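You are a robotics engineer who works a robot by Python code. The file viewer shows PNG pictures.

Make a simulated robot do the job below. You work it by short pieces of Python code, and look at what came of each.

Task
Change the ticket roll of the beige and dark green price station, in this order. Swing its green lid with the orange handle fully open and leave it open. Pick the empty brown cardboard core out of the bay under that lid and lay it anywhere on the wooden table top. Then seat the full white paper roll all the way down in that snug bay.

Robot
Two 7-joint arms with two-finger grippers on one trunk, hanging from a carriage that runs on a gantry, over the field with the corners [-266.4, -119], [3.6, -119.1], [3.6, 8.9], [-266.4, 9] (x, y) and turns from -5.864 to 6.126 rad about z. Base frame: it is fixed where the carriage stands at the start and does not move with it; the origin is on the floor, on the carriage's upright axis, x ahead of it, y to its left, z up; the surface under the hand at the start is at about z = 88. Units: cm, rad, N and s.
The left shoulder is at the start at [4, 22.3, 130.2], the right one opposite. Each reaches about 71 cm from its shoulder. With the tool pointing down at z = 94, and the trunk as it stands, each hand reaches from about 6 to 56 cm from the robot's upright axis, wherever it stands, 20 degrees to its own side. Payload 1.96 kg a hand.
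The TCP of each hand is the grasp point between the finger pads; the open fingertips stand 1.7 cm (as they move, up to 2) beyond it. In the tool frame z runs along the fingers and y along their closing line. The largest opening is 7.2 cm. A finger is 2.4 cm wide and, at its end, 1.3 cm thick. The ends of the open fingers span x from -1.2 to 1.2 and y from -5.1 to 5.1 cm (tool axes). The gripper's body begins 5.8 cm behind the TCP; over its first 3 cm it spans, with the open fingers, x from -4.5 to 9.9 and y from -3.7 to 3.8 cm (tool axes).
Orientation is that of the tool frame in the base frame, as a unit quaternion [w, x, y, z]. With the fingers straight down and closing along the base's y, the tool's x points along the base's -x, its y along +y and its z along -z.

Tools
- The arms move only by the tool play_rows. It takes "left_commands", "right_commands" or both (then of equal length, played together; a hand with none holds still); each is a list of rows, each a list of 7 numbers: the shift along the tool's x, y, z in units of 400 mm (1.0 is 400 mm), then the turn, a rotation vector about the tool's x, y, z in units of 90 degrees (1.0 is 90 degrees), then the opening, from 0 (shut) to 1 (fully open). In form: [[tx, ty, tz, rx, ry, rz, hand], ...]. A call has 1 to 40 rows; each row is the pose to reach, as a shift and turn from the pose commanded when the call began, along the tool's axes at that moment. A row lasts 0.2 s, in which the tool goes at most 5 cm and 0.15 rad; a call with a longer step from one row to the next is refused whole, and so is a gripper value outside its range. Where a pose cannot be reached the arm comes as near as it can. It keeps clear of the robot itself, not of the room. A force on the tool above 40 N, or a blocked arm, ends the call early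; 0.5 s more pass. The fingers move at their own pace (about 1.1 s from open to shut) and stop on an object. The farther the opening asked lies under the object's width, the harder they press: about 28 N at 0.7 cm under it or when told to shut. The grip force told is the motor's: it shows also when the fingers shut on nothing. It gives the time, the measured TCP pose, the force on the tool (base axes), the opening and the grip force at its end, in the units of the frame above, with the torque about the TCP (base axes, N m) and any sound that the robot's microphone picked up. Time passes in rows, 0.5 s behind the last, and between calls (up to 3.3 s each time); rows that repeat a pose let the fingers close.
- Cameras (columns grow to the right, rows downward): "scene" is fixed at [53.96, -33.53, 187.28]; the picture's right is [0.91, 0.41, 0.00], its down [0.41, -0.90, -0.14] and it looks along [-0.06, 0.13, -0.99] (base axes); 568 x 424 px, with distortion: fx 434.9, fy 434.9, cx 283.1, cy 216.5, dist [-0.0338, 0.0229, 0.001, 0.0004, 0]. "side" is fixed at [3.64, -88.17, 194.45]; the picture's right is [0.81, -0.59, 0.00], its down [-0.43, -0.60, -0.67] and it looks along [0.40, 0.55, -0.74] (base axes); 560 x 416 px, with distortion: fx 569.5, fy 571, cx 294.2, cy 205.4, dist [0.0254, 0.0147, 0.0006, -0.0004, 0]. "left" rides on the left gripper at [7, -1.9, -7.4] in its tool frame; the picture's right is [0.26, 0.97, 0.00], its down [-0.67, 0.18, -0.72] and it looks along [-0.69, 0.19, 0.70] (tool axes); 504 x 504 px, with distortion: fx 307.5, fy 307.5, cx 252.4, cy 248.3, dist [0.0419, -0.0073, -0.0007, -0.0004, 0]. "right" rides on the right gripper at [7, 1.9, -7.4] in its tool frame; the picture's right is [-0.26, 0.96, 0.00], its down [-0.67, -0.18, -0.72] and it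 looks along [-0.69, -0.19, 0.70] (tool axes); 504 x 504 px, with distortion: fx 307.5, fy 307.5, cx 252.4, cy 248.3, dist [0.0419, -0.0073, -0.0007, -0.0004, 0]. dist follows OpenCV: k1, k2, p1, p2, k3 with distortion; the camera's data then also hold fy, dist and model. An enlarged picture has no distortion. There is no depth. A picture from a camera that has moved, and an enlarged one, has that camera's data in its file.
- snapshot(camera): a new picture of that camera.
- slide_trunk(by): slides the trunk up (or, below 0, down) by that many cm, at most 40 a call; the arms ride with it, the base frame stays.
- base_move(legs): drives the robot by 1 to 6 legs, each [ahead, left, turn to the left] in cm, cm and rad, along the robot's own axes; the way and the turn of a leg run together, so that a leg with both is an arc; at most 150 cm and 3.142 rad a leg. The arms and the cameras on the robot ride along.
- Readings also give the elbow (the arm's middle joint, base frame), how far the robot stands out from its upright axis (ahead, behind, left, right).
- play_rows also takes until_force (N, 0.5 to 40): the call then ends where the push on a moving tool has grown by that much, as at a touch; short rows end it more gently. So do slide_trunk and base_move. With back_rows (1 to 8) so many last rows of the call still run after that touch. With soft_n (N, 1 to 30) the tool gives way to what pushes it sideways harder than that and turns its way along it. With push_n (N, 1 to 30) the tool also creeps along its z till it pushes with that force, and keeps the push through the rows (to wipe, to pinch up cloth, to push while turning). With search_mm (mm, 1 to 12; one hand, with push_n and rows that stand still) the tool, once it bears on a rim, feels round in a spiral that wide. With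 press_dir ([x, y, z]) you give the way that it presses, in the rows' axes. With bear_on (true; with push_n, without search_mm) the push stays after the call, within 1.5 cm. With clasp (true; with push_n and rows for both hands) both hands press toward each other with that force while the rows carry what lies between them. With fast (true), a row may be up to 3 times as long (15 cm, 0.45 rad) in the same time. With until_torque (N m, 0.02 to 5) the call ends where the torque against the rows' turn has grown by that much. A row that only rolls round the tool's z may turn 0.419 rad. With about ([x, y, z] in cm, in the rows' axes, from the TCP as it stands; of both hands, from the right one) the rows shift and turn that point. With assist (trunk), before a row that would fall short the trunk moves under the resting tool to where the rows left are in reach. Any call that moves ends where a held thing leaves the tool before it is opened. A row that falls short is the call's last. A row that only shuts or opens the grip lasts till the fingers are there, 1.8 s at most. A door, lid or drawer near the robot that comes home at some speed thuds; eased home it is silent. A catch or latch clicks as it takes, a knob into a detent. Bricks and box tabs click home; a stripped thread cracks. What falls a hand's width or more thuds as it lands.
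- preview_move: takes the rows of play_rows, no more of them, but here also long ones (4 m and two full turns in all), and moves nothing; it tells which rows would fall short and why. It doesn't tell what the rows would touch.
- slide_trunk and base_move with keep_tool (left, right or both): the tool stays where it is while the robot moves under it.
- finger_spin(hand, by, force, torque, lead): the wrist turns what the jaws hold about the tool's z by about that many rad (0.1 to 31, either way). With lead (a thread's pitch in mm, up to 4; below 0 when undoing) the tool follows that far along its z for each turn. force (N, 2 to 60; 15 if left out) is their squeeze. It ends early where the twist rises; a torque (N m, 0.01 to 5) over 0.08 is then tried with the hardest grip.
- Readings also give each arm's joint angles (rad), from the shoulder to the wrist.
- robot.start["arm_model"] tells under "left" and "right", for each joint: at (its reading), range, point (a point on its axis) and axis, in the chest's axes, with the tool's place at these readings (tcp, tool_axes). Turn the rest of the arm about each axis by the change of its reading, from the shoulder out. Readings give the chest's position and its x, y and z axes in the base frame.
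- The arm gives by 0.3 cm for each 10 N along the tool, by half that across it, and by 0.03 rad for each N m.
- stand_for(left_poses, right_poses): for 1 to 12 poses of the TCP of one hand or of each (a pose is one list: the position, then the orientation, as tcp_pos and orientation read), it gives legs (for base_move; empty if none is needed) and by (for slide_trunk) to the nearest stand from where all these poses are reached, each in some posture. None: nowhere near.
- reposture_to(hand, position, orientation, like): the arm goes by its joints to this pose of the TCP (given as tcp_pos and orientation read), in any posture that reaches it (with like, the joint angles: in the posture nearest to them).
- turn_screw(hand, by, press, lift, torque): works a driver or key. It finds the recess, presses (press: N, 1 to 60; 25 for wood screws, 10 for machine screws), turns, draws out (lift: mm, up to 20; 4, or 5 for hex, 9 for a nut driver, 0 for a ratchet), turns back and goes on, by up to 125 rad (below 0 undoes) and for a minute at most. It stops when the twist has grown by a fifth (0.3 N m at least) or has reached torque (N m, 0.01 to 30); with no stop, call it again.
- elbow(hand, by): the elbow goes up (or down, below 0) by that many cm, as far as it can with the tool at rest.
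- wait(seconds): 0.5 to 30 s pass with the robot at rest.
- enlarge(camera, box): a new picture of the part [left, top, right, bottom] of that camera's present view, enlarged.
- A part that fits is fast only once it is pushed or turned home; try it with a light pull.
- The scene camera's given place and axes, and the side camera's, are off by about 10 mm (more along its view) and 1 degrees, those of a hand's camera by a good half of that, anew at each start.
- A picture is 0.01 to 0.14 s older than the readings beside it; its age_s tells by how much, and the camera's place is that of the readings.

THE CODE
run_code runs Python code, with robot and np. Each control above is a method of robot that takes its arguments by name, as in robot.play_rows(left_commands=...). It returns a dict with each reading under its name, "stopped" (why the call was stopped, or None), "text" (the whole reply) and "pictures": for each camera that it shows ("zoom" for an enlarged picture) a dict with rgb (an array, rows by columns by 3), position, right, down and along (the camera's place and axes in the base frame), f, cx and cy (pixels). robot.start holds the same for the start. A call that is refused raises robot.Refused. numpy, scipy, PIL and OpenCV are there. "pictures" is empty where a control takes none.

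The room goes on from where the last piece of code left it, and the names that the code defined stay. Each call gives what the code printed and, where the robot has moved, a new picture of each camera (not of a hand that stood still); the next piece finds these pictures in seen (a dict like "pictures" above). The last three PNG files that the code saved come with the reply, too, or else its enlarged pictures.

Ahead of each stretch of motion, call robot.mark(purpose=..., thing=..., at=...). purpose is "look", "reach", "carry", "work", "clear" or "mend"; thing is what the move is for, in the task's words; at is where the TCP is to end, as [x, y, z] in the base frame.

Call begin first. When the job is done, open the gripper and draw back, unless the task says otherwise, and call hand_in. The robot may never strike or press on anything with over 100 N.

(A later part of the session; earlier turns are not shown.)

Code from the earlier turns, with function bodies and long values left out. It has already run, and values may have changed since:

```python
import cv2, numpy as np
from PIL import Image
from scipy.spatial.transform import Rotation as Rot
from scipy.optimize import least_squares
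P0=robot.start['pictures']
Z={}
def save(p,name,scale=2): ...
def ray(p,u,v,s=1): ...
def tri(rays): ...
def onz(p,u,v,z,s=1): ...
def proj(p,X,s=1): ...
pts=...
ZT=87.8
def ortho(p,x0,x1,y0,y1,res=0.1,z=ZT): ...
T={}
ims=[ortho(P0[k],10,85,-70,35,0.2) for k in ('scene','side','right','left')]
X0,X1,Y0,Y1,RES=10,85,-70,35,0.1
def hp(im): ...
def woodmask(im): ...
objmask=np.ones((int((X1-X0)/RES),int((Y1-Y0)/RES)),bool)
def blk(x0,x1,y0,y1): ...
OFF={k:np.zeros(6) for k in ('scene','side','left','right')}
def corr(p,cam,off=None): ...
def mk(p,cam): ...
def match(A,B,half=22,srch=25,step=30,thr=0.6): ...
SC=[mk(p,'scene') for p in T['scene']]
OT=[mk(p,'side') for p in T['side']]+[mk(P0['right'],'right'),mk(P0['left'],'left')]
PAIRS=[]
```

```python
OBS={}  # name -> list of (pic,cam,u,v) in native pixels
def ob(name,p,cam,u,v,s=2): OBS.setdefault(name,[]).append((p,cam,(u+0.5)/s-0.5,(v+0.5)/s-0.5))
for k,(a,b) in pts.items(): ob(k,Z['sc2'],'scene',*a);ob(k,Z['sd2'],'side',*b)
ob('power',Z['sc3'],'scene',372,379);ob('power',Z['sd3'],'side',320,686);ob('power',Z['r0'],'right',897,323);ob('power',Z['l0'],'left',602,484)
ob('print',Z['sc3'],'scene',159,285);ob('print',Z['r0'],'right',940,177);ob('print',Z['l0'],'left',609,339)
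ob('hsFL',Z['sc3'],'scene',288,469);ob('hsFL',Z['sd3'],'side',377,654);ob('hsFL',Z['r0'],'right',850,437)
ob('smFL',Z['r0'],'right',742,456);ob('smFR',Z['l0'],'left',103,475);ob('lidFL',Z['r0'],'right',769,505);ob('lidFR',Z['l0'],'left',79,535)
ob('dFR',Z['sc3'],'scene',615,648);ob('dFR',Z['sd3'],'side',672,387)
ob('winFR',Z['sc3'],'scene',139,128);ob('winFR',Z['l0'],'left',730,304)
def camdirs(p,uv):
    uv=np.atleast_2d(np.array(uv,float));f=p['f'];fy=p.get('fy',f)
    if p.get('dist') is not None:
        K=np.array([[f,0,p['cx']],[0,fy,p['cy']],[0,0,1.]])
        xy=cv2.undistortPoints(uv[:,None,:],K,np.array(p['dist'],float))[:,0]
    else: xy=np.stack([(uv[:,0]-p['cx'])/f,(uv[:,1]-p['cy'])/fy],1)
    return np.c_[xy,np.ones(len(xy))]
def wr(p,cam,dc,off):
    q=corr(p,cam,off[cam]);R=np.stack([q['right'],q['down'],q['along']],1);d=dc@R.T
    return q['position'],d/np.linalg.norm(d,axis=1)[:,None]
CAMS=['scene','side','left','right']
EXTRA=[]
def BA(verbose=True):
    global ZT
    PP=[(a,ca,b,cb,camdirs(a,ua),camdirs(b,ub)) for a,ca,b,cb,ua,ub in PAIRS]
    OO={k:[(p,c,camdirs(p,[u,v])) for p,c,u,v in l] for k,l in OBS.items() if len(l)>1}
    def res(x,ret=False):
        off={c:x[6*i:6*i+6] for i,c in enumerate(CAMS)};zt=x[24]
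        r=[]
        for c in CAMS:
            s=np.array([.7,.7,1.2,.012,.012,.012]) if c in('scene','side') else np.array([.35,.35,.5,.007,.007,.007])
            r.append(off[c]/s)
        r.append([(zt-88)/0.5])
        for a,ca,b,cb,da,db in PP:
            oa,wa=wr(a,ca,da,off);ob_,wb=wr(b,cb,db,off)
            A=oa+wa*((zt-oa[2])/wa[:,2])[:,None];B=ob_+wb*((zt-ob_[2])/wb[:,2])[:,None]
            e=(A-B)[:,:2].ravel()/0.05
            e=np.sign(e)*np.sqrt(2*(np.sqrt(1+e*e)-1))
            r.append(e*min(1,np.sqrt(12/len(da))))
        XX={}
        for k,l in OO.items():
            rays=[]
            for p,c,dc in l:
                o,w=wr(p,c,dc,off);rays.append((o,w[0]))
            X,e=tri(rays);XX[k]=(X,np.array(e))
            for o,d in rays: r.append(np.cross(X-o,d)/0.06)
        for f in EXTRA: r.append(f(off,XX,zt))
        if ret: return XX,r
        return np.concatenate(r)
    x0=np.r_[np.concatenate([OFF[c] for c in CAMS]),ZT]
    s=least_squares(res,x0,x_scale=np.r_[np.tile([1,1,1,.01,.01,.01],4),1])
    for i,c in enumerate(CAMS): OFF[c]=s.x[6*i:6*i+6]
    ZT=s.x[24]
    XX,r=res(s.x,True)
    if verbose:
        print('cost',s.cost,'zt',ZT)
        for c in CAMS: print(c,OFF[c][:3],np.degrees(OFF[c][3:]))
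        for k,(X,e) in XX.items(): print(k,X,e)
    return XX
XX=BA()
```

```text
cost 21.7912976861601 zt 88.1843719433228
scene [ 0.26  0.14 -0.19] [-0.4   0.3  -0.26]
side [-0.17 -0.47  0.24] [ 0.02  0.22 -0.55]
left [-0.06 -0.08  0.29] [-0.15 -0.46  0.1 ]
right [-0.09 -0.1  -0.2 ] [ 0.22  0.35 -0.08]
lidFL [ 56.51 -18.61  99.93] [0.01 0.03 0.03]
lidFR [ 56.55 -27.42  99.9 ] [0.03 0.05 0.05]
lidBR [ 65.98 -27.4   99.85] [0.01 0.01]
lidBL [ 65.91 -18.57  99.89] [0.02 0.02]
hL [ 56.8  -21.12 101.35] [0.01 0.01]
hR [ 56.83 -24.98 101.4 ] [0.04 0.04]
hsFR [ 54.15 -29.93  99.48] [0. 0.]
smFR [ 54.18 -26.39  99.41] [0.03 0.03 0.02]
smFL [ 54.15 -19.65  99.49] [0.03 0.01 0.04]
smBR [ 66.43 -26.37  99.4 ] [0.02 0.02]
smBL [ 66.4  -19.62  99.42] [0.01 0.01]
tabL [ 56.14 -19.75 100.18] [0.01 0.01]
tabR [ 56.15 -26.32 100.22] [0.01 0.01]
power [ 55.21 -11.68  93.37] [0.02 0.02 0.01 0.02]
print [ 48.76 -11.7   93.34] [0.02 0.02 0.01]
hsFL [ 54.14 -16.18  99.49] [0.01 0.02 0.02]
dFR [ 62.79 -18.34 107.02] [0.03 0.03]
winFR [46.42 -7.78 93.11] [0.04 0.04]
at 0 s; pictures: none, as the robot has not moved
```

```python
AM=robot.start['arm_model']
def fk(q,hand='right',full=False):
    m=AM[hand];R=np.eye(3);t=np.zeros(3);P=[];A=[]
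    for i in range(7):
        a=np.array(m['axis'][i]);a=a/np.linalg.norm(a);p=np.array(m['point'][i])
        P.append(R@p+t);A.append(R@a)
        Ri=Rot.from_rotvec(a*(q[i]-m['at'][i])).as_matrix()
        t=t+R@(p-Ri@p);R=R@Ri
    tcp=R@np.array(m['tcp'])+t;Rt=R@np.array(m['tool_axes']).T
    return (tcp,Rt,np.array(P),np.array(A)) if full else (tcp,Rt)
def Rz(a): return Rot.from_rotvec([0,0,a]).as_matrix()
def Ry(a): return Rot.from_rotvec([0,a,0]).as_matrix()
def Rx(a): return Rot.from_rotvec([a,0,0]).as_matrix()
RNG=np.array(AM['right']['range'])
def ik(p,R,stand,q0,hand='right',iters=60):
    c=np.array(stand[:3]);Rc=Rz(stand[3]);pt=Rc.T@(np.array(p)-c);Rt=Rc.T@R
    q=np.array(q0,float);mid=RNG.mean(1);hw=(RNG[:,1]-RNG[:,0])/2
    for it in range(iters):
        t,Rr,P,A=fk(q,hand,True)
        e=np.r_[(pt-t)/30,Rot.from_matrix(Rt@Rr.T).as_rotvec()]
        J=np.vstack([np.cross(A,t-P).T/30,A.T])
        Ji=J.T@np.linalg.inv(J@J.T+1e-4*np.eye(6))
        u=(q-mid)/hw
        g=-0.15*np.sign(u)*np.abs(u)**7*(it<iters-8)
        dq=Ji@e+(np.eye(7)-Ji@J)@g
        n=np.abs(dq).max()
        if n>0.3:dq*=0.3/n
        q=np.clip(q+dq,RNG[:,0],RNG[:,1])
    t,Rr,P,A=fk(q,hand,True)
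    return q,np.linalg.norm(pt-t),np.linalg.norm(Rot.from_matrix(Rt@Rr.T).as_rotvec()),(P@Rc.T+c)
def frame(z,x):
    z=np.array(z,float);z/=np.linalg.norm(z);x=np.array(x,float);x-=z*(x@z);x/=np.linalg.norm(x);return np.stack([x,np.cross(z,x),z],1)
def quat(R): q=Rot.from_matrix(R).as_quat();return [q[3],q[0],q[1],q[2]]
def qR(q): return Rot.from_quat([q[1],q[2],q[3],q[0]]).as_matrix()
HG=np.array([65.9,-23.0,99.7])
def sideR(phi): 
    phi=np.radians(phi);return frame([0,np.sin(phi),-np.cos(phi)],[0,-np.cos(phi),-np.sin(phi)])
def sideR_up(phi):
    phi=np.radians(phi);return frame([0,np.sin(phi),-np.cos(phi)],[0,np.cos(phi),np.sin(phi)])
q0=np.array(robot.start['right_joint angles'])
def arc(p0,R0,a): Ra=Ry(np.radians(a));return HG+Ra@(np.array(p0)-HG),Ra@R0
for stand in ([3.3,-10,122,0.9],[3.3,-20,120,1.0],[3.3,-25,118,1.1],[3.3,-30,120,1.3]):
    print('stand',stand)
    q=q0
    for a in (0,30,60,90,110):
        p,R=arc([56.8,-24,101.5],sideR_up(80),a)
        q,ep,er,P=ik(p,R,stand,q);print(a,q,round(ep,2),round(er,2),'elb',P[3],'wr',P[5])
    for nm,R in (('cam-y',frame([0,0,-1],[0,-1,0])),('cam+y',frame([0,0,-1],[0,1,0]))):
        q,ep,er,P=ik([61,-23,94.5],R,stand,q0);print(nm,q,round(ep,2),round(er,2),'elb',P[3],'sh',P[1])
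```

```text
stand [3.3, -10, 122, 0.9]
0 [ 2.97  1.27 -2.29  1.17 -1.47 -0.62  2.08] 25.77 1.17 elb [ 42.69 -37.18 128.08] wr [ 49.21 -54.32 115.23]
30 [ 2.97  0.82 -1.64  1.54 -0.43 -1.53  2.3 ] 21.24 1.52 elb [ 41.16 -31.7  137.64] wr [ 56.24 -46.3  120.64]
60 [ 2.53  1.51 -0.03  0.7   1.18 -1.99  1.04] 0.0 0.0 elb [ 45.59 -34.38 121.72] wr [ 65.51 -41.04 109.99]
90 [ 2.97  1.76 -0.06  0.55 -0.   -1.88  2.85] 1.11 0.02 elb [ 44.43 -35.15 116.62] wr [ 70.1  -41.79 109.4 ]
110 [ 2.95  1.7  -0.76  0.36  0.17 -1.95  2.77] 17.52 0.61 elb [ 43.87 -35.87 116.45] wr [ 65.37 -49.86 106.8 ]
cam-y [ 2.09  0.48 -0.98  1.67 -0.69 -0.39 -1.28] 0.0 0.0 elb [ 46.57 -13.8  131.73] sh [ 23.23 -20.71 122.  ]
cam+y [ 2.31  0.61 -0.81  1.7  -0.31 -0.46  1.67] 0.0 0.0 elb [ 46.29 -18.21 134.21] sh [ 23.23 -20.71 122.  ]
stand [3.3, -20, 120, 1.0]
0 [ 2.97  1.33 -1.49  1.53 -1.47 -0.56  1.79] 3.74 0.16 elb [ 46.5  -41.97 123.56] wr [ 56.4  -42.08 103.48]
30 [ 2.97  1.3  -1.5   1.36 -1.47 -0.64  2.59] 8.4 0.38 elb [ 46.45 -41.83 124.31] wr [ 59.49 -44.03 106.25]
60 [ 2.97  0.79 -1.45  1.57 -0.07 -1.5   2.73] 23.18 1.61 elb [ 43.08 -37.02 136.14] wr [ 61.17 -47.81 118.51]
90 [ 2.4   1.69  0.64  0.82  0.84 -1.58  2.17] 0.0 0.0 elb [ 46.47 -42.23 117.38] wr [ 70.7  -41.04 108.8 ]
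110 [ 2.97  1.77 -0.12  0.62  0.15 -1.69  3.  ] 5.15 0.12 elb [ 46.56 -40.95 114.  ] wr [ 72.12 -43.34 104.37]
cam-y [ 2.14  0.34 -0.95  1.73 -0.68 -0.41 -1.09] 0.0 0.0 elb [ 44.66 -17.02 131.52] sh [ 24.2  -28.67 120.  ]
cam+y [ 2.35  0.5  -0.75  1.76 -0.27 -0.48  1.85] 0.0 0.0 elb [ 45.26 -21.94 134.07] sh [ 24.2  -28.67 120.  ]
stand [3.3, -25, 118, 1.1]
0 [ 2.97  1.22 -1.57  1.69 -1.47 -0.47  1.74] 4.54 0.19 elb [ 48.12 -42.08 124.27] wr [ 56.31 -42.43 103.43]
30 [ 2.97  1.17 -1.6   1.53 -1.47 -0.56  2.51] 8.92 0.39 elb [ 47.87 -41.81 125.52] wr [ 59.52 -44.33 106.57]
60 [ 2.97  0.79 -1.57  1.52 -0.59 -1.53  3.  ] 22.29 1.53 elb [ 44.54 -38.35 134.04] wr [ 63.81 -47.04 117.91]
90 [ 2.31  1.63  0.79  0.69  1.34 -1.58  1.74] 0.0 0.0 elb [ 48.99 -41.95 116.82] wr [ 70.7  -41.04 108.8 ]
110 [ 2.61  1.73  0.49  0.71  0.68 -1.58  2.68] 0.0 0.0 elb [ 48.43 -42.64 114.4 ] wr [ 73.52 -41.04 106.61]
cam-y [ 2.2   0.33 -1.    1.76 -0.7  -0.45 -1.01] 0.0 0.0 elb [ 43.59 -18.33 130.86] sh [ 24.96 -31.54 118.  ]
cam+y [ 2.41  0.46 -0.81  1.79 -0.3  -0.52  1.94] 0.0 0.0 elb [ 44.37 -22.95 133.38] sh [ 24.96 -31.54 118.  ]
stand [3.3, -30, 120, 1.3]
0 [ 2.97  1.27 -2.07  1.69 -1.47 -0.35  1.7 ] 14.93 0.64 elb [ 50.42 -39.34 125.44] wr [ 54.86 -48.54 105.52]
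30 [ 2.97  1.06 -2.19  1.61 -1.47 -0.52  2.49] 18.1 0.9 elb [ 48.89 -38.22 130.85] wr [ 58.05 -50.69 114.67]
60 [ 2.97  0.73 -1.73  1.5  -0.73 -1.36  3.  ] 17.73 1.49 elb [ 45.24 -34.77 137.4 ] wr [ 66.1  -42.42 123.66]
90 [ 2.97  1.53 -0.65  0.53  1.47 -2.01  1.29] 5.39 0.31 elb [ 51.53 -37.11 118.93] wr [ 71.01 -41.85 108.94]
110 [ 2.2   1.79  0.83  0.56  0.96 -1.67  2.36] 0.0 0.0 elb [ 50.26 -40.84 116.29] wr [ 73.52 -41.04 106.61]
cam-y [ 2.19  0.48 -1.09  1.78 -0.7  -0.39 -1.  ] 0.0 0.0 elb [ 44.59 -18.02 131.68] sh [ 25.83 -32.1  120.  ]
cam+y [ 2.39  0.58 -0.97  1.8  -0.37 -0.45  2.  ] 0.0 0.0 elb [ 45.47 -21.86 134.  ] sh [ 25.83 -32.1  120.  ]
at 0 s; pictures: none, as the robot has not moved
```

```python
import time
# fast analytic-ish sampler: vectorised numeric IK over many seeds
def rodb(a,th):
    K=np.array([[0,-a[2],a[1]],[a[2],0,-a[0]],[-a[1],a[0],0]])
    return np.eye(3)+np.sin(th)[:,None,None]*K+(1-np.cos(th))[:,None,None]*(K@K)
_m=AM['right'];_A=np.array(_m['axis']);_A/=np.linalg.norm(_A,axis=1)[:,None];_P=np.array(_m['point']);_at=np.array(_m['at'])
def fkb(Q):
    n=len(Q);R=np.tile(np.eye(3),(n,1,1));t=np.zeros((n,3));P=[];A=[]
    for i in range(7):
        P.append(R@_P[i]+t);A.append(R@_A[i])
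        Ri=rodb(_A[i],Q[:,i]-_at[i]);t=t+np.einsum('nij,nj->ni',R,_P[i]-Ri@_P[i]);R=R@Ri
    return R@np.array(_m['tcp'])+t,R@np.array(_m['tool_axes']).T,np.stack(P,1),np.stack(A,1)
def ikb(p,R,stands,Q,iters=30,gain=0.1):
    Rc=Rot.from_rotvec(np.outer(stands[:,3],[0,0,1])).as_matrix()
    pt=np.einsum('nji,nj->ni',Rc,np.array(p)-stands[:,:3]);Rt=Rc.transpose(0,2,1)@R
    Q=Q.copy();mid=RNG.mean(1);hw=(RNG[:,1]-RNG[:,0])/2
    for it in range(iters+1):
        t,Rr,P,A=fkb(Q)
        e=np.c_[(pt-t)/30,Rot.from_matrix(Rt@Rr.transpose(0,2,1)).as_rotvec()]
        if it==iters:break
        J=np.concatenate([np.cross(A,t[:,None]-P)/30,A],2).transpose(0,2,1)
        Ji=J.transpose(0,2,1)@np.linalg.inv(J@J.transpose(0,2,1)+1e-4*np.eye(6))
        u=(Q-mid)/hw;g=-gain*np.sign(u)*np.abs(u)**5*(it<iters-4)
        dq=np.einsum('nij,nj->ni',Ji,e)+np.einsum('nij,nj->ni',np.eye(7)-Ji@J,g)
        dq*=np.minimum(1,0.4/np.maximum(np.abs(dq).max(1),1e-9))[:,None]
        Q=np.clip(Q+dq,RNG[:,0],RNG[:,1])
    err=np.linalg.norm(e,axis=1)
    return Q,err,np.einsum('nij,nkj->nki',Rc,P)+stands[:,None,:3]
def margin(Q):
    m=np.minimum(Q-RNG[:,0],RNG[:,1]-Q);m[:,3]=np.minimum(m[:,3],Q[:,3]-0.45);return m.min(1)
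def track(poses,stands,Q,iters=8):
    mm=np.full(len(Q),9.);Qs=[];Ps=[]
    for p,R in poses:
        Qn,err,P=ikb(p,R,stands,Q,iters)
        mm=np.minimum(mm,np.where(err<0.004,margin(Qn),-1-err));Q=Qn;Qs.append(Q);Ps.append(P)
    return mm,np.stack(Qs,1),np.stack(Ps,1)
def interp(a,b,n):
    rv=Rot.from_matrix(b[1]@a[1].T).as_rotvec()
    return [(np.array(a[0])*(1-s)+np.array(b[0])*s,Rot.from_rotvec(rv*s).as_matrix()@a[1]) for s in np.linspace(0,1,n+1)[1:]]
ST=np.array([[3.3,y,z,h] for y in (0,-10,-20,-30,-40,-50,-60) for z in (112,118,124,130) for h in (0.4,0.6,0.8,1.0,1.2,1.4)])
def tiltR(beta,camfar):
    b=np.radians(beta);z=[np.sin(b),0,-np.cos(b)];x=np.array([np.cos(b),0,np.sin(b)]);return frame(z,x if camfar else -x)
hp0=[56.8,-23,101.6]
styles={'side85':[arc(hp0,sideR_up(85),a) for a in range(0,111,10)],
'side70':[arc(hp0,sideR_up(70),a) for a in range(0,111,10)],
'front75':[arc(hp0,tiltR(75,True),a) for a in range(0,111,10)],
'pivot':[(arc(hp0,np.eye(3),a)[0],tiltR(20-a*30/110,False)) for a in range(0,111,10)]}
rng=np.random.default_rng(0)
t0=time.time()
for nm,poses in styles.items():
    S=np.repeat(ST,10,0);Q=rng.uniform(RNG[:,0],RNG[:,1],(len(S),7))
    Q,err,_=ikb(*poses[0],S,Q,40)
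    ok=err<0.004;S=S[ok];Q=Q[ok]
    mm,Qs,Ps=track(poses,S,Q)
    o=np.argsort(-mm);seen_=set();print(nm,time.time()-t0)
    for i in o:
        if tuple(S[i]) in seen_:continue
        seen_.add(tuple(S[i]));print(S[i],round(mm[i],2),Qs[i,0],Qs[i,-1],Ps[i,:,3,2].min().round())
        if len(seen_)>7:break
```

```text
side85 1.8912382125854492
[  3.3 -50.  112.    1.4] 0.27 [-0.62  0.75 -2.07  1.97  0.72 -0.21  1.05] [-0.14  1.26 -2.29  0.92  1.05 -0.7   2.6 ] 97.0
[  3.3 -30.  118.    1.2] 0.24 [-0.7   0.54 -1.89  1.83  1.12 -0.6   0.68] [-0.64  1.31 -2.24  0.79  1.11 -1.24  2.38] 101.0
[  3.3 -40.  130.    1.4] 0.24 [ 2.    2.2   0.31  1.58 -0.57 -0.69  1.17] [ 2.67  2.04  0.46  0.69  0.42 -1.31  2.69] 119.0
[  3.3 -20.  118.    1.2] 0.22 [ 1.29  2.27  0.78  1.68 -0.99 -1.    1.59] [ 1.9   1.94  1.17  0.79  0.58 -1.59  2.77] 115.0
[  3.3 -40.  124.    1.4] 0.22 [-0.6   0.41 -1.97  1.72  1.06 -0.47  0.51] [-0.52  1.19 -2.33  0.67  1.07 -1.17  2.28] 105.0
[  3.3 -50.  118.    1.4] 0.21 [ 2.3   2.33  0.85  1.89  0.31 -0.32  1.01] [ 2.75  1.93  0.72  1.    0.62 -0.88  2.8 ] 106.0
[  3.3 -30.  112.    1.2] 0.19 [-0.68  0.6  -1.72  1.94  1.16 -0.58  0.89] [-0.82  1.36 -1.87  0.81  1.26 -1.14  2.41] 96.0
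[  3.3 -40.  112.    1.4] 0.18 [-0.63  0.52 -1.69  2.    1.12 -0.4   0.94] [-0.73  1.21 -1.69  0.9   1.29 -0.85  2.45] 95.0
side70 3.549370050430298
[  3.3 -40.  118.    1.4] 0.16 [ 1.    2.26  1.26  2.03 -0.45 -0.43  1.42] [ 2.53  1.79  0.61  0.61  0.5  -1.61  2.82] 113.0
[  3.3 -30.  112.    1.2] 0.14 [ 0.52  2.34  1.52  2.04 -0.82 -0.59  1.64] [ 2.41  1.65  0.74  0.65  0.57 -1.7   2.87] 111.0
[  3.3 -30.  112.    1.4] 0.09 [ 0.54  2.43  1.1   1.97 -1.15 -0.66  1.71] [ 1.68  1.88  1.4   0.6   0.58 -1.83  2.84] 111.0
[  3.3 -40.  112.    1.4] 0.04 [ 0.39  2.36  1.5   2.07 -0.94 -0.38  1.72] [ 2.02  1.78  1.23  0.73  0.62 -1.53  2.85] 110.0
[  3.3 -30.  118.    1.4] -0.0 [ 0.71  2.28  0.97  1.91 -1.05 -0.63  1.55] [ 2.15  1.85  0.84  0.45  0.43 -1.9   2.84] 114.0
[  3.3 -30.  112.    1. ] -0.11 [ 1.57  2.05  1.5   2.02  0.37 -0.54  1.31] [ 1.45  1.18  1.65  0.34  0.59 -1.78  2.84] 111.0
[  3.3 -30.  118.    1.2] -1.04 [ 1.63  2.37  1.26  2.    0.33 -0.62  1.1 ] [ 2.97  1.77  0.07  0.58  0.25 -1.73  3.  ] 113.0
[  3.3 -60.  112.    1.4] -1.06 [ 1.09 -0.06 -1.96  1.79 -0.53  1.88 -1.77] [ 1.47  0.78 -1.36  0.46  0.01  1.75  0.22] 101.0
front75 4.977945327758789
[  3.3 -30.  130.    1.4] -1.15 [ 1.23 -0.1  -0.37  2.17  1.17  0.43 -0.7 ] [ 1.38  1.27  0.28  0.15  0.13 -1.9  -3.  ] 119.0
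[  3.3 -20.  130.    1.2] -1.18 [ 1.   -0.22 -0.5   2.2   1.26  0.5  -0.44] [ 1.4   1.25  0.22  0.24 -0.08 -1.9  -2.95] 114.0
[  3.3 -30.  124.    1.4] -1.18 [-0.27 -0.4  -2.44  2.42 -0.72  0.5  -0.35] [ 1.85  1.27 -0.2   0.24  0.18 -1.96 -3.  ] 99.0
[  3.3 -30.  124.    1.2] -1.19 [ 1.62 -0.2  -0.28  2.31  1.24  0.49 -0.96] [ 1.43  1.03  0.36  0.03  0.07 -2.01 -2.93] 119.0
[  3.3 -20.  124.    1. ] -1.19 [ 1.42 -0.27 -0.4   2.36  1.39  0.65 -0.67] [ 1.96  0.99 -0.2   0.54 -0.05 -1.82 -2.96] 118.0
[  3.3 -30.  124.    1. ] -1.2 [ 1.77 -0.25 -0.11  2.16  1.29  0.47 -1.26] [ 1.54  0.8   0.26  0.09  0.01 -2.01 -2.82] 121.0
[  3.3 -20.  124.    0.8] -1.22 [ 1.66 -0.32 -0.23  2.23  1.37  0.67 -1.07] [ 1.53  0.7   0.19  0.03  0.01 -2.01 -2.95] 120.0
[  3.3   0.  130.    1.4] -1.22 [ 1.53  2.57 -0.1   1.7  -1.45  0.4   1.58] [ 1.64  1.82 -0.32  0.18 -0.26 -1.76  2.92] 127.0
pivot 6.4210028648376465
[  3.3 -40.  130.    1.4] 0.37 [ 2.43  0.62 -0.5   2.05  0.27  0.09  0.6 ] [ 2.18  1.   -0.55  0.82 -0.21 -1.22  0.5 ] 135.0
[  3.3 -10.  130.    1.2] 0.35 [ 2.28  0.79 -1.36  2.17 -0.75  0.31 -0.15] [ 2.47  1.19 -1.26  0.81 -0.86 -1.12  0.49] 135.0
[  3.3 -20.  130.    1. ] 0.35 [ 2.1   0.17 -0.83  2.16 -0.47  0.26  0.44] [ 2.02  0.83 -0.58  0.8  -0.66 -1.18  0.63] 135.0
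[  3.3 -10.  130.    1. ] 0.34 [ 2.17  0.5  -1.07  2.16 -0.63  0.3   0.02] [ 2.12  0.99 -0.78  0.79 -0.72 -1.18  0.48] 135.0
[  3.3 -20.  130.    1.2] 0.3 [ 1.8   0.29 -1.19  2.21 -0.96  0.41  0.36] [ 2.21  1.01 -0.99  0.88 -0.9  -1.06  0.71] 134.0
[  3.3 -30.  130.    1.2] 0.3 [ 2.55  0.75 -0.43  2.14  0.41  0.21  0.37] [ 2.2   0.88 -0.51  0.96 -0.08 -1.16  0.29] 137.0
[  3.3 -30.  130.    1.4] 0.29 [ 2.17  0.45 -1.01  2.22 -0.45  0.3   0.49] [ 2.36  1.06 -1.08  0.93 -0.78 -1.07  0.73] 137.0
[  3.3 -30.  124.    1.2] 0.29 [ 2.2   0.   -1.01  2.22 -0.57  0.07  0.63] [ 2.27  0.86 -0.76  0.83 -0.75 -1.28  0.82] 133.0
at 0 s; pictures: none, as the robot has not moved
```

```python
from PIL import ImageDraw
def boxedges(lo,hi):
    c=np.array([[x,y,z] for x in (lo[0],hi[0]) for y in (lo[1],hi[1]) for z in (lo[2],hi[2])])
    return [c[[i,j]] for i in range(8) for j in range(i+1,8) if bin(i^j).count('1')==1]
def overlay(p,cam,lines,name,s=2,crop=None):
    q=corr(p,cam);im=Image.fromarray(p['rgb']);im=im.resize((im.width*s,im.height*s),Image.BICUBIC);d=ImageDraw.Draw(im)
    for L in lines:
        L=np.array(L,float)
        if len(L)==2: L=np.linspace(L[0],L[1],8)
        uv=proj(q,L,s);d.line([tuple(x) for x in uv],fill=(0,255,255),width=1)
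    if crop: im=im.crop(crop)
    im.save(name);return im
L=boxedges([56.6,-25.03,99.9],[57.4,-21.0,101.45])+boxedges([56.53,-27.42,99.5],[65.95,-18.6,99.9])
a=overlay(Z['sd2'],'side',L,'t.png',4,(450,420,1200,1170));b=overlay(Z['sc2'],'scene',L,'t.png',4,(450,350,1200,1100))
Image.fromarray(np.hstack([np.array(a),np.array(b)])).save('a.png')
overlay(Z['l0'],'left',L,'b.png',4,(0,800,800,1500))
Z['f0']=robot.enlarge(camera='right',box=[70,200,230,360])['pictures']['zoom'];save(Z['f0'],'c.png')
```

```text
at 0 s; pictures: a.png, b.png, c.png
```

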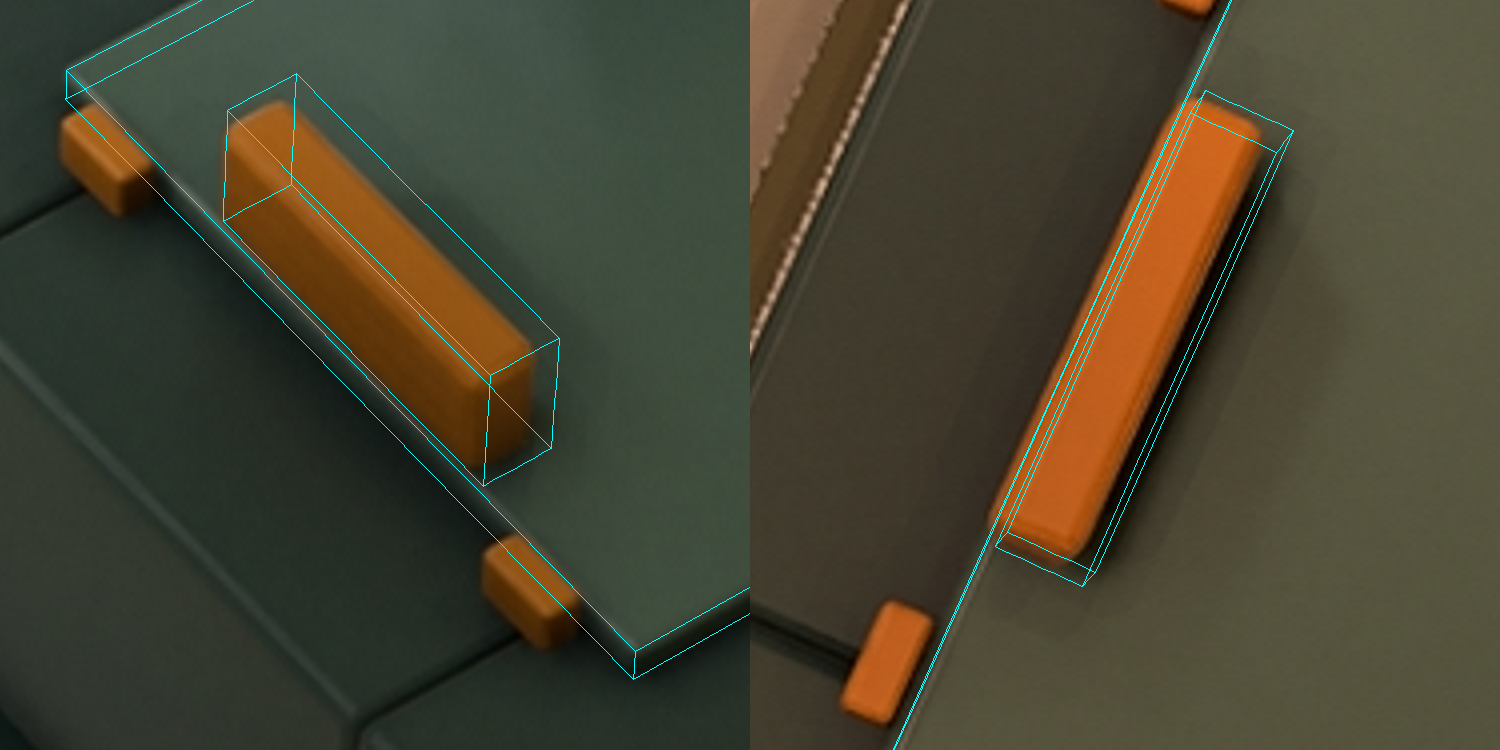

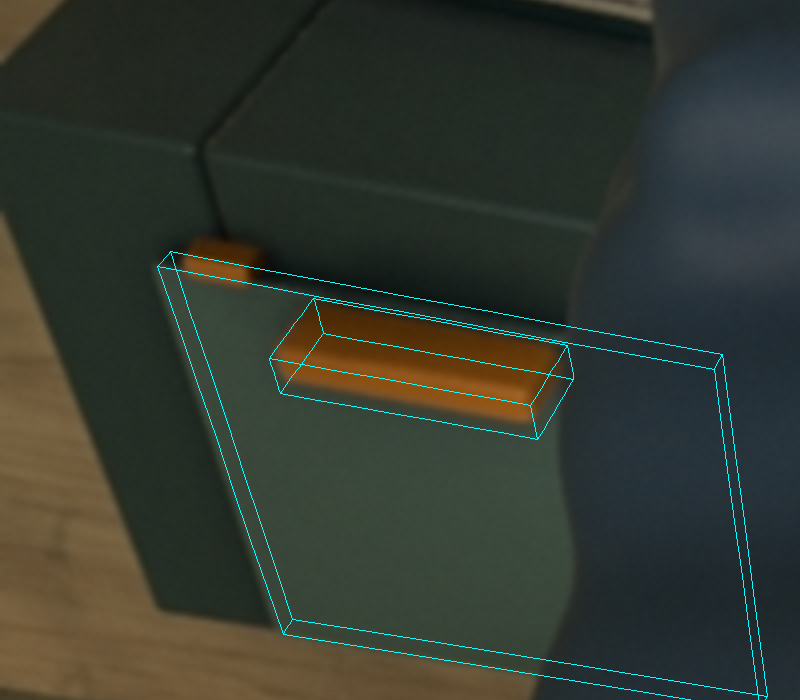

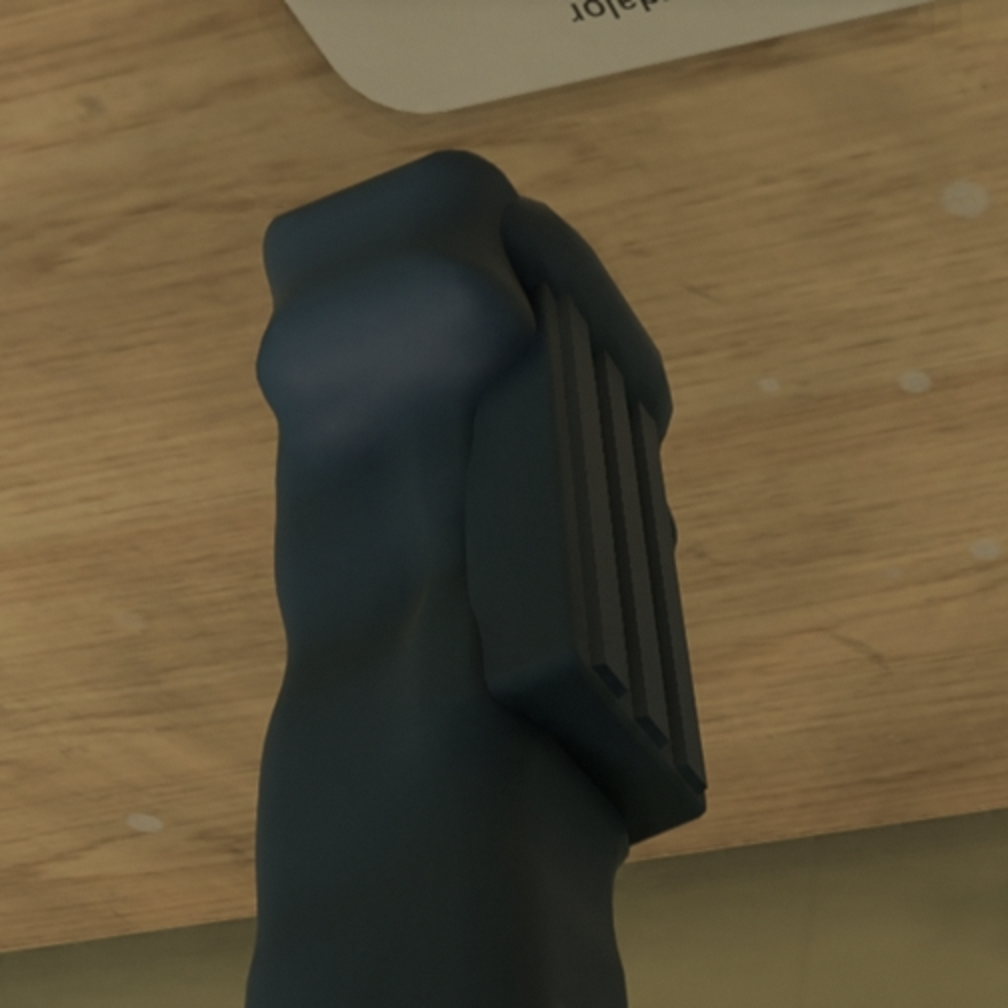

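```python
Z['f1']=robot.enlarge(camera='right',box=[290,150,470,330])['pictures']['zoom'];save(Z['f1'],'a.png')
Z['f2']=robot.enlarge(camera='side',box=[200,225,294,295])['pictures']['zoom'];save(Z['f2'],'b.png')
Z['f3']=robot.enlarge(camera='scene',box=[160,5,254,75])['pictures']['zoom'];save(Z['f3'],'c.png')
def tray(p,cam,u,v,tcp,Rt,s=2):
    o,d=ray(corr(p,cam),u,v,s);return Rt.T@(o-tcp),Rt.T@d
tc=np.array(robot.start['right_tcp_pos']);Rt0=qR(robot.start['right_orientation'])
for nm,uv in {'rib1 tip':(565,295),'rib2 tip':(612,357),'rib3 tip':(648,405),'rib1 back':(618,678),'rib2 back':(660,730),'rib3 back':(700,780),'pad back near':(580,660),'pad back far':(706,800),'tip near':(480,160),'tip far':(665,385),'bulge':(535,320)}.items():
    o,d=tray(Z['f0'],'right',*uv,tc,Rt0);print(nm,o+d*(-3.6-o[1])/d[1])
```

```text
rib1 tip [-0.06 -3.6   1.05]
rib2 tip [-0.69 -3.6   1.09]
rib3 tip [-1.2  -3.6   1.12]
rib1 back [-1.56 -3.6  -0.76]
rib2 back [-2.15 -3.6  -0.77]
rib3 back [-2.75 -3.6  -0.77]
pad back near [-1.13 -3.6  -0.92]
pad back far [-2.87 -3.6  -0.85]
tip near [ 1.02 -3.6   1.11]
tip far [-1.35 -3.6   1.42]
bulge [ 0.14 -3.6   0.65]
at 0 s; pictures: a.png, b.png, c.png
```

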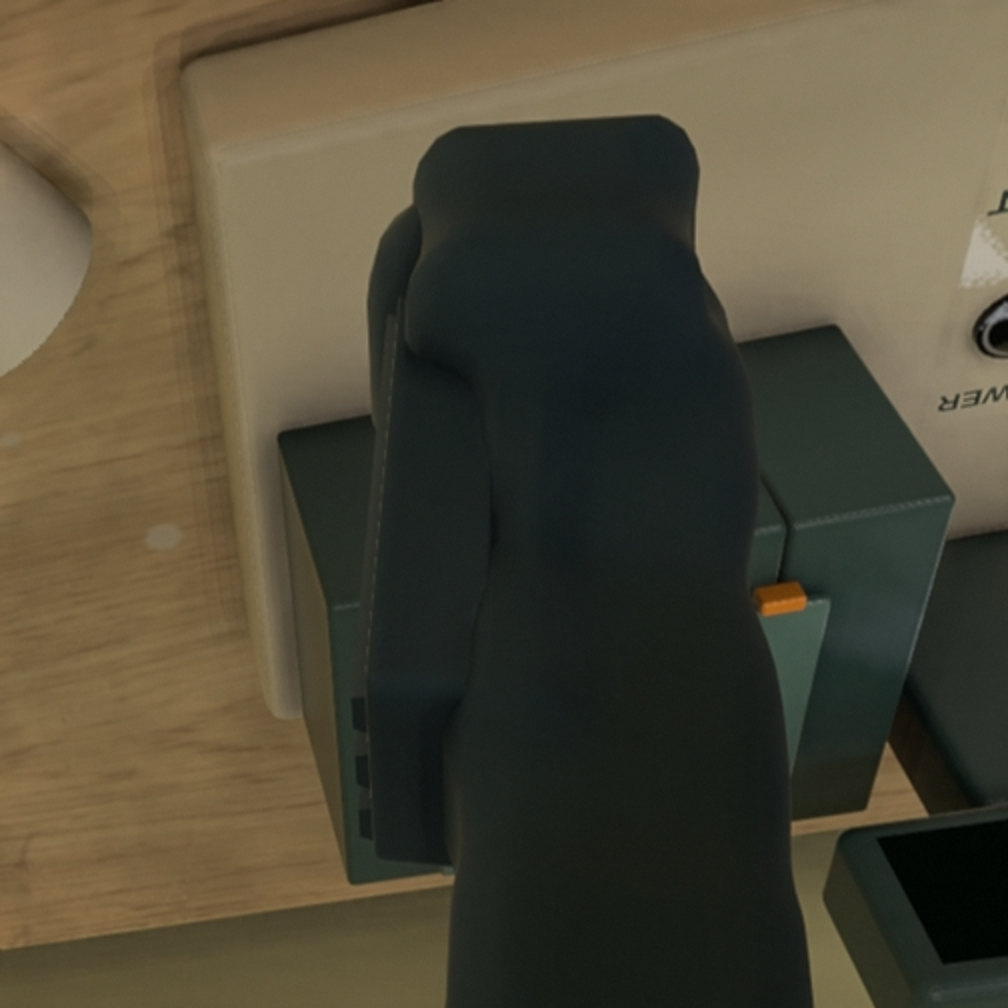

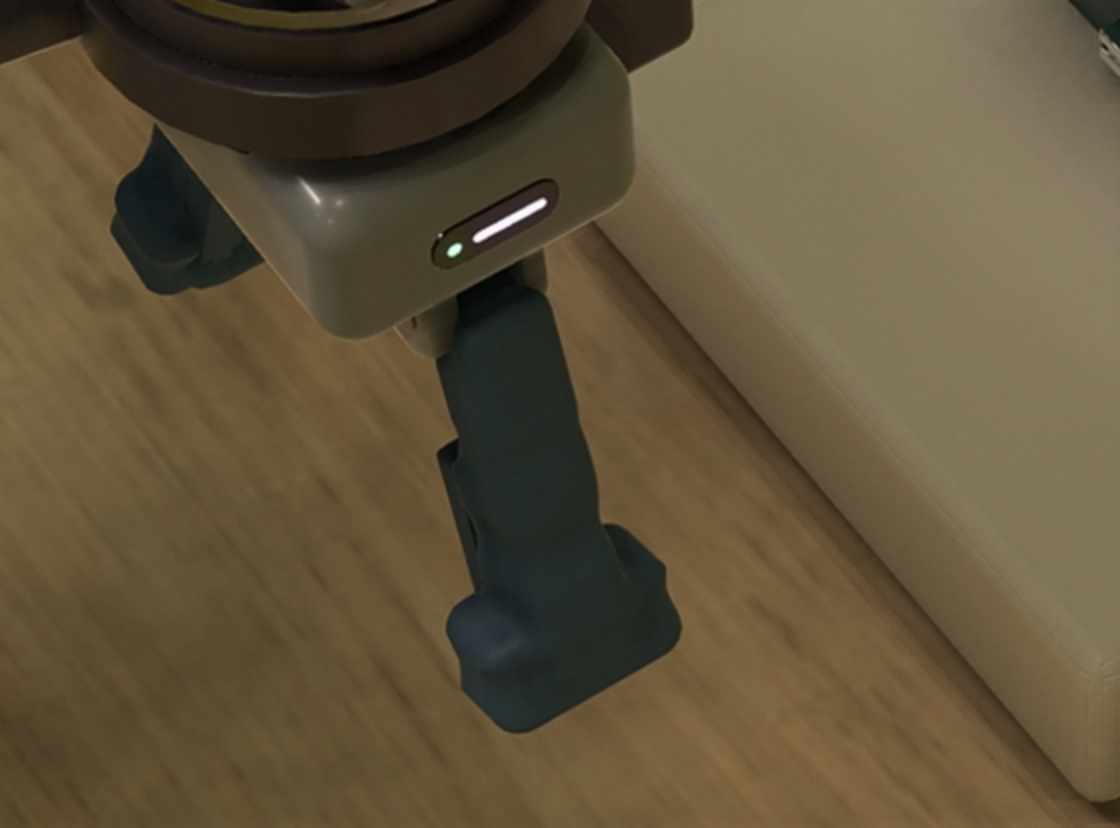

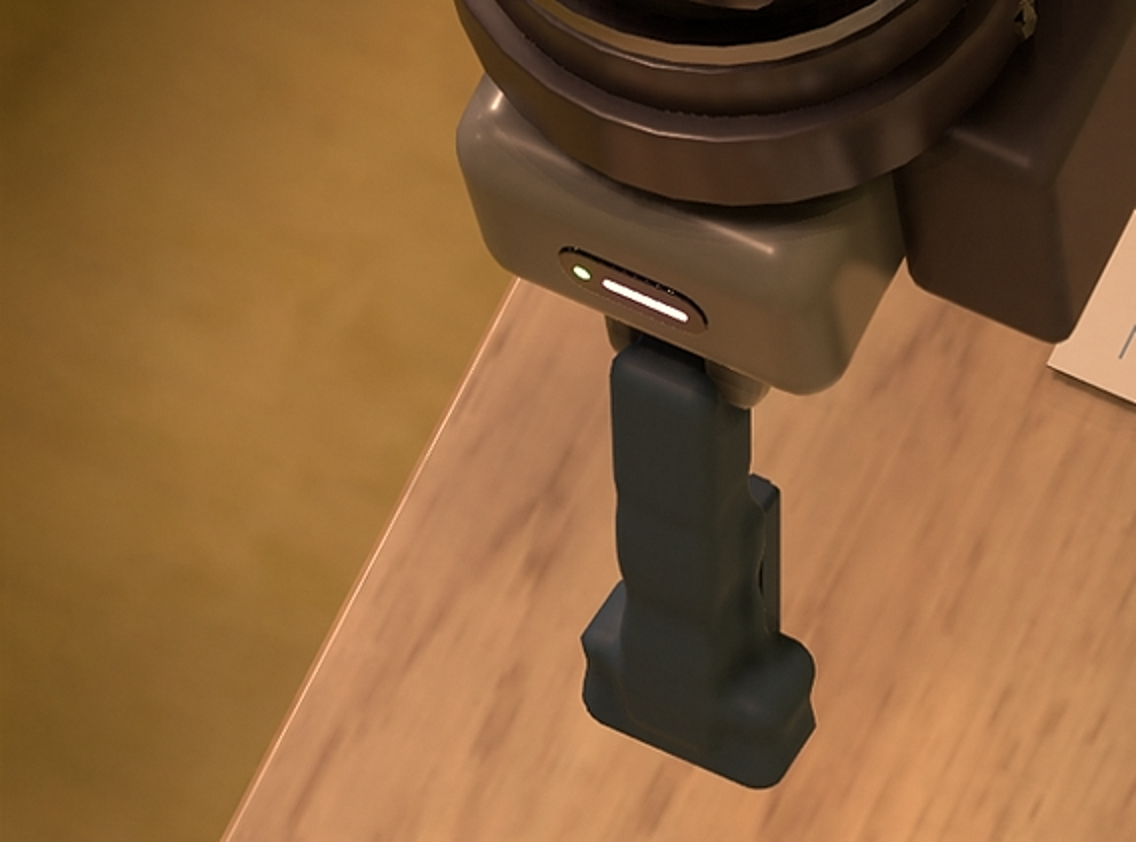

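```python
for nm,uv,xx in [('rib2 tip',(612,357),0),('rib2 back',(655,722),0),('pad back near',(580,660),0.7),('pad back far',(706,800),-0.7),('tip near in',(480,160),1.2),('tip near out',(272,222),1.2),('tip far',(665,385),-1.2),('bulge',(535,320),1.2),('bulge out',(260,365),1.2)]:
    o,d=tray(Z['f0'],'right',*uv,tc,Rt0);print(nm,o+d*(xx-o[0])/d[0])
for nm,uv,xx in [('tip near in',(430,150),1.2),('tip near out',(685,130),1.2),('pad back near',(368,685),0.7),('rib2 back',(357,770),0)]:
    o,d=tray(Z['f1'],'right',*uv,tc,Rt0);print(nm,o+d*(xx-o[0])/d[0])
for nm,uv,xx in [('knuckle R',(370,382),1.1),('knuckle L',(148,403),1.1)]:
    o,d=tray(P0['right'],'right',*uv,tc,Rt0,1);print(nm,o+d*(xx-o[0])/d[0])
```

```text
rib2 tip [-0.   -3.11  0.35]
rib2 back [ 0.   -2.35 -2.23]
pad back near [ 0.7  -2.37 -2.33]
pad back far [-0.7  -2.39 -2.25]
tip near in [ 1.2  -3.44  0.86]
tip near out [ 1.2 -4.7  0.7]
tip far [-1.2  -3.5   1.27]
bulge [ 1.2  -2.76 -0.56]
bulge out [ 1.2  -4.35 -0.48]
tip near in [1.2  4.02 0.91]
tip near out [1.2  5.25 0.61]
pad back near [ 0.7   2.95 -2.29]
rib2 back [ 0.    2.88 -2.25]
knuckle R [ 1.1   2.58 -5.13]
knuckle L [ 1.1  -1.88 -5.1 ]
at 0 s; pictures: none, as the robot has not moved
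```

```python
R0=frame([0,0,-1],[-1,0,0])
def yawR(d): return Rz(np.radians(d))@R0
ST=np.array([[3.3,y,z,h] for y in (0,-5,-10,-15,-20,-25) for z in (122,126,130.2) for h in (0.6,0.7,0.8,0.9,1.0,1.1)])
way=[([57.3,-23,110],R0),([57.3,-23,102.4],R0)]
poses=[way[0]]+interp(way[0],way[1],2)+[(arc([56.8,-23,100.9],R0,a)[0]+tiltR(-a*15/110,False)@np.array([-0.5,0,-1.5]),tiltR(-a*15/110,False)) for a in range(10,111,10)]
for w,n in [(([66,-23,117],R0),3),(([61,-23,112],yawR(90)),6),(([61,-23,95.5],yawR(90)),4),(([61,-23,108],yawR(90)),3),(([56,-40,104],yawR(90)),3),(([56,-42,90],yawR(90)),3),(([47.5,-37.7,100],yawR(33)),5),(([47.5,-37.7,91.5],yawR(33)),3)]:
    poses+=interp(poses[-1],w,n)
# lead-in from the pose that the drive leaves
res=[]
Q=np.tile(q0,(len(ST),1))
for it in range(6):
    Q,err,_=ikb(*poses[0],ST,Q,5)
mm,Qs,Ps=track(poses,ST,Q)
for i in np.argsort(-mm)[:25]: print(ST[i],round(mm[i],2),Qs[i,13],Qs[i,26])
```

```text
[  3.3 -15.  126.    1.1] 0.31 [ 2.36  1.02 -0.84  0.76 -0.65 -1.43  0.5 ] [ 1.94  0.59 -1.08  1.69 -0.84 -0.23 -1.18]
[  3.3 -15.  130.2   1.1] 0.3 [ 2.21  1.06 -0.74  0.75 -0.61 -1.35  0.47] [ 1.81  0.64 -0.95  1.6  -0.8  -0.17 -1.15]
[  3.3 -20.  130.2   1.1] 0.29 [ 2.12  0.99 -0.6   0.74 -0.59 -1.35  0.55] [ 1.78  0.51 -0.91  1.59 -0.81 -0.17 -1.  ]
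[  3.3 -15.  122.    1.1] 0.29 [ 2.48  0.99 -0.88  0.74 -0.64 -1.54  0.51] [ 2.06  0.53 -1.19  1.75 -0.88 -0.3  -1.21]
[  3.3 -10.  126.    1.1] 0.25 [ 2.46  1.11 -0.96  0.7  -0.64 -1.46  0.41] [ 1.99  0.73 -1.14  1.66 -0.83 -0.25 -1.31]
[  3.3 -10.  122.    1.1] 0.24 [ 2.58  1.06 -1.02  0.69 -0.62 -1.56  0.4 ] [ 2.1   0.66 -1.27  1.72 -0.88 -0.32 -1.33]
[  3.3 -10.  130.2   1.1] 0.24 [ 2.28  1.15 -0.84  0.69 -0.61 -1.38  0.37] [ 1.85  0.79 -0.98  1.57 -0.78 -0.19 -1.28]
[  3.3 -15.  126.    1. ] 0.23 [ 2.18  0.94 -0.59  0.68 -0.56 -1.48  0.49] [ 1.9   0.45 -1.02  1.65 -0.85 -0.25 -1.11]
[  3.3 -20.  126.    1.1] 0.22 [ 2.27  0.96 -0.69  0.75 -0.62 -1.44  0.58] [ 1.91  0.46 -1.02  1.68 -0.85 -0.23 -1.04]
[  3.3 -15.  130.2   1. ] 0.22 [ 2.04  0.97 -0.5   0.67 -0.53 -1.4   0.45] [ 1.77  0.5  -0.91  1.56 -0.81 -0.19 -1.07]
[  3.3 -25.  130.2   1.1] 0.22 [ 2.02  0.93 -0.43  0.68 -0.53 -1.39  0.61] [ 1.76  0.4  -0.88  1.54 -0.81 -0.19 -0.85]
[  3.3 -15.  122.    1. ] 0.21 [ 2.29  0.92 -0.62  0.66 -0.56 -1.58  0.5 ] [ 2.01  0.4  -1.11  1.71 -0.89 -0.32 -1.13]
[  3.3 -10.  126.    1. ] 0.21 [ 2.25  1.02 -0.69  0.66 -0.56 -1.5   0.39] [ 1.93  0.59 -1.07  1.63 -0.85 -0.25 -1.24]
[  3.3 -20.  126.    1. ] 0.2 [ 2.1   0.88 -0.45  0.65 -0.52 -1.5   0.56] [ 1.88  0.34 -0.97  1.62 -0.85 -0.26 -0.96]
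[  3.3 -10.  130.2   1. ] 0.19 [ 2.09  1.06 -0.58  0.64 -0.53 -1.41  0.35] [ 1.79  0.64 -0.94  1.54 -0.81 -0.2  -1.2 ]
[  3.3 -10.  122.    1. ] 0.19 [ 2.36  1.   -0.74  0.64 -0.55 -1.59  0.39] [ 2.04  0.53 -1.18  1.7  -0.89 -0.33 -1.26]
[  3.3 -20.  130.2   1. ] 0.18 [ 1.96  0.9  -0.37  0.63 -0.5  -1.42  0.52] [ 1.76  0.38 -0.88  1.53 -0.81 -0.2  -0.93]
[  3.3 -20.  122.    1.1] 0.18 [ 2.38  0.94 -0.73  0.73 -0.62 -1.54  0.6 ] [ 2.02  0.41 -1.12  1.74 -0.88 -0.31 -1.06]
[  3.3 -20.  122.    1. ] 0.17 [ 2.2   0.86 -0.48  0.63 -0.52 -1.6   0.57] [ 1.99  0.29 -1.05  1.69 -0.88 -0.33 -0.99]
[  3.3 -25.  126.    1.1] 0.14 [ 2.16  0.91 -0.51  0.69 -0.56 -1.47  0.64] [ 1.89  0.35 -0.97  1.64 -0.85 -0.25 -0.89]
[  3.3  -5.  126.    1.1] 0.13 [ 2.55  1.22 -1.05  0.58 -0.59 -1.53  0.27] [ 2.05  0.88 -1.21  1.59 -0.83 -0.28 -1.42]
[  3.3  -5.  122.    1.1] 0.12 [ 2.68  1.16 -1.12  0.57 -0.54 -1.62  0.24] [ 2.16  0.8  -1.36  1.65 -0.88 -0.35 -1.44]
[  3.3  -5.  126.    1. ] 0.11 [ 2.28  1.12 -0.74  0.56 -0.51 -1.55  0.25] [ 1.97  0.73 -1.12  1.58 -0.84 -0.28 -1.35]
[  3.3  -5.  130.2   1.1] 0.11 [ 2.34  1.27 -0.89  0.56 -0.55 -1.45  0.24] [ 1.9   0.95 -1.03  1.51 -0.77 -0.24 -1.4 ]
[  3.3 -15.  126.    0.9] 0.1 [ 2.    0.86 -0.34  0.55 -0.44 -1.56  0.44] [ 1.87  0.33 -0.96  1.59 -0.85 -0.28 -1.03]
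at 0 s; pictures: none, as the robot has not moved
```

```python
sel=[poses[i] for i in (2,8,13,26,len(poses)-1)]
r=robot.stand_for(right_poses=[list(map(float,p))+list(map(float,quat(R))) for p,R in sel])
print(r['text'])
print({k:v for k,v in r.items() if k not in('text','pictures')})
```

```text
legs: [[3.63, -14.99, 0.0], [0.0, 0.0, 1.047]]
by: 0.0
{'stopped': None, 'legs': [[3.63, -14.99, 0.0], [0.0, 0.0, 1.047]], 'by': 0.0}
at 0 s; pictures: scene, side
```

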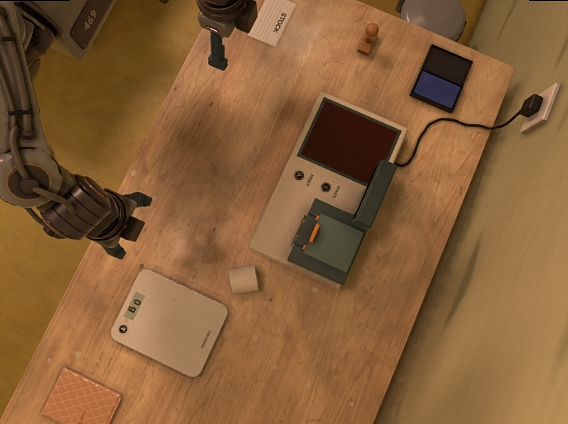

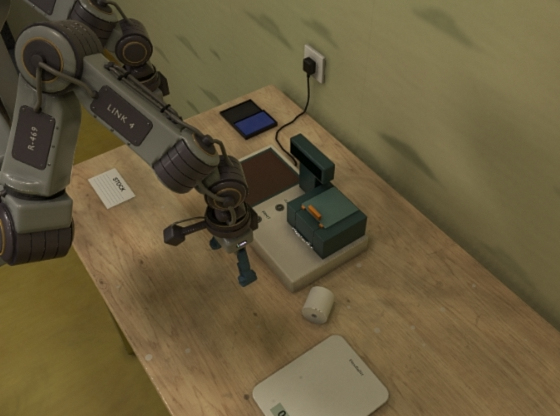

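```python
robot.mark(purpose='reach',thing='orange handle of the green lid',at=[48.8,-6.1,120.2])
r=robot.base_move(legs=[[3.4,-15,0],[0,0,1.1]])
print(r['text']);S=r
```

```text
t: 4.1
left_tcp_pos: [19.8, 11.35, 124.63]
left_orientation: [-0.001, -0.526, 0.85, 0.0]
left_contact_force: [0.3, -1.3, 0.6]
left_wrist_torque: [-0.02, -0.04, -0.02]
left_gripper_width: 7.18
left_grasp_force: 0.1
left_joint angles: [2.543, -0.082, 1.176, 1.651, 0.96, -0.923, 0.264]
left_elbow: [-3.95, 9.8, 150.63]
right_tcp_pos: [48.51, -5.73, 120.14]
right_orientation: [0.0, -0.527, 0.85, 0.001]
right_contact_force: [-0.3, -0.4, 0.2]
right_wrist_torque: [0.0, 0.0, -0.04]
right_gripper_width: 7.21
right_grasp_force: 0.0
right_joint angles: [2.716, -0.215, -0.89, 2.185, -0.634, -0.726, -0.36]
right_elbow: [27.31, -8.92, 153.17]
trunk travel left (down, up): [-62.5, 21.5]
robot x, y, heading: [3.56, -14.89, 1.114]
stands out: [35.5, 9.4, 27.9, 41.5]
chest position: [3.28, -15.09, 130.02]
chest axes: [[0.4461, 0.895, 0.0], [-0.895, 0.4461, 0.0001], [0.0, 0.0, 1.0]]
at 4 s; pictures: scene, right, left, side
```

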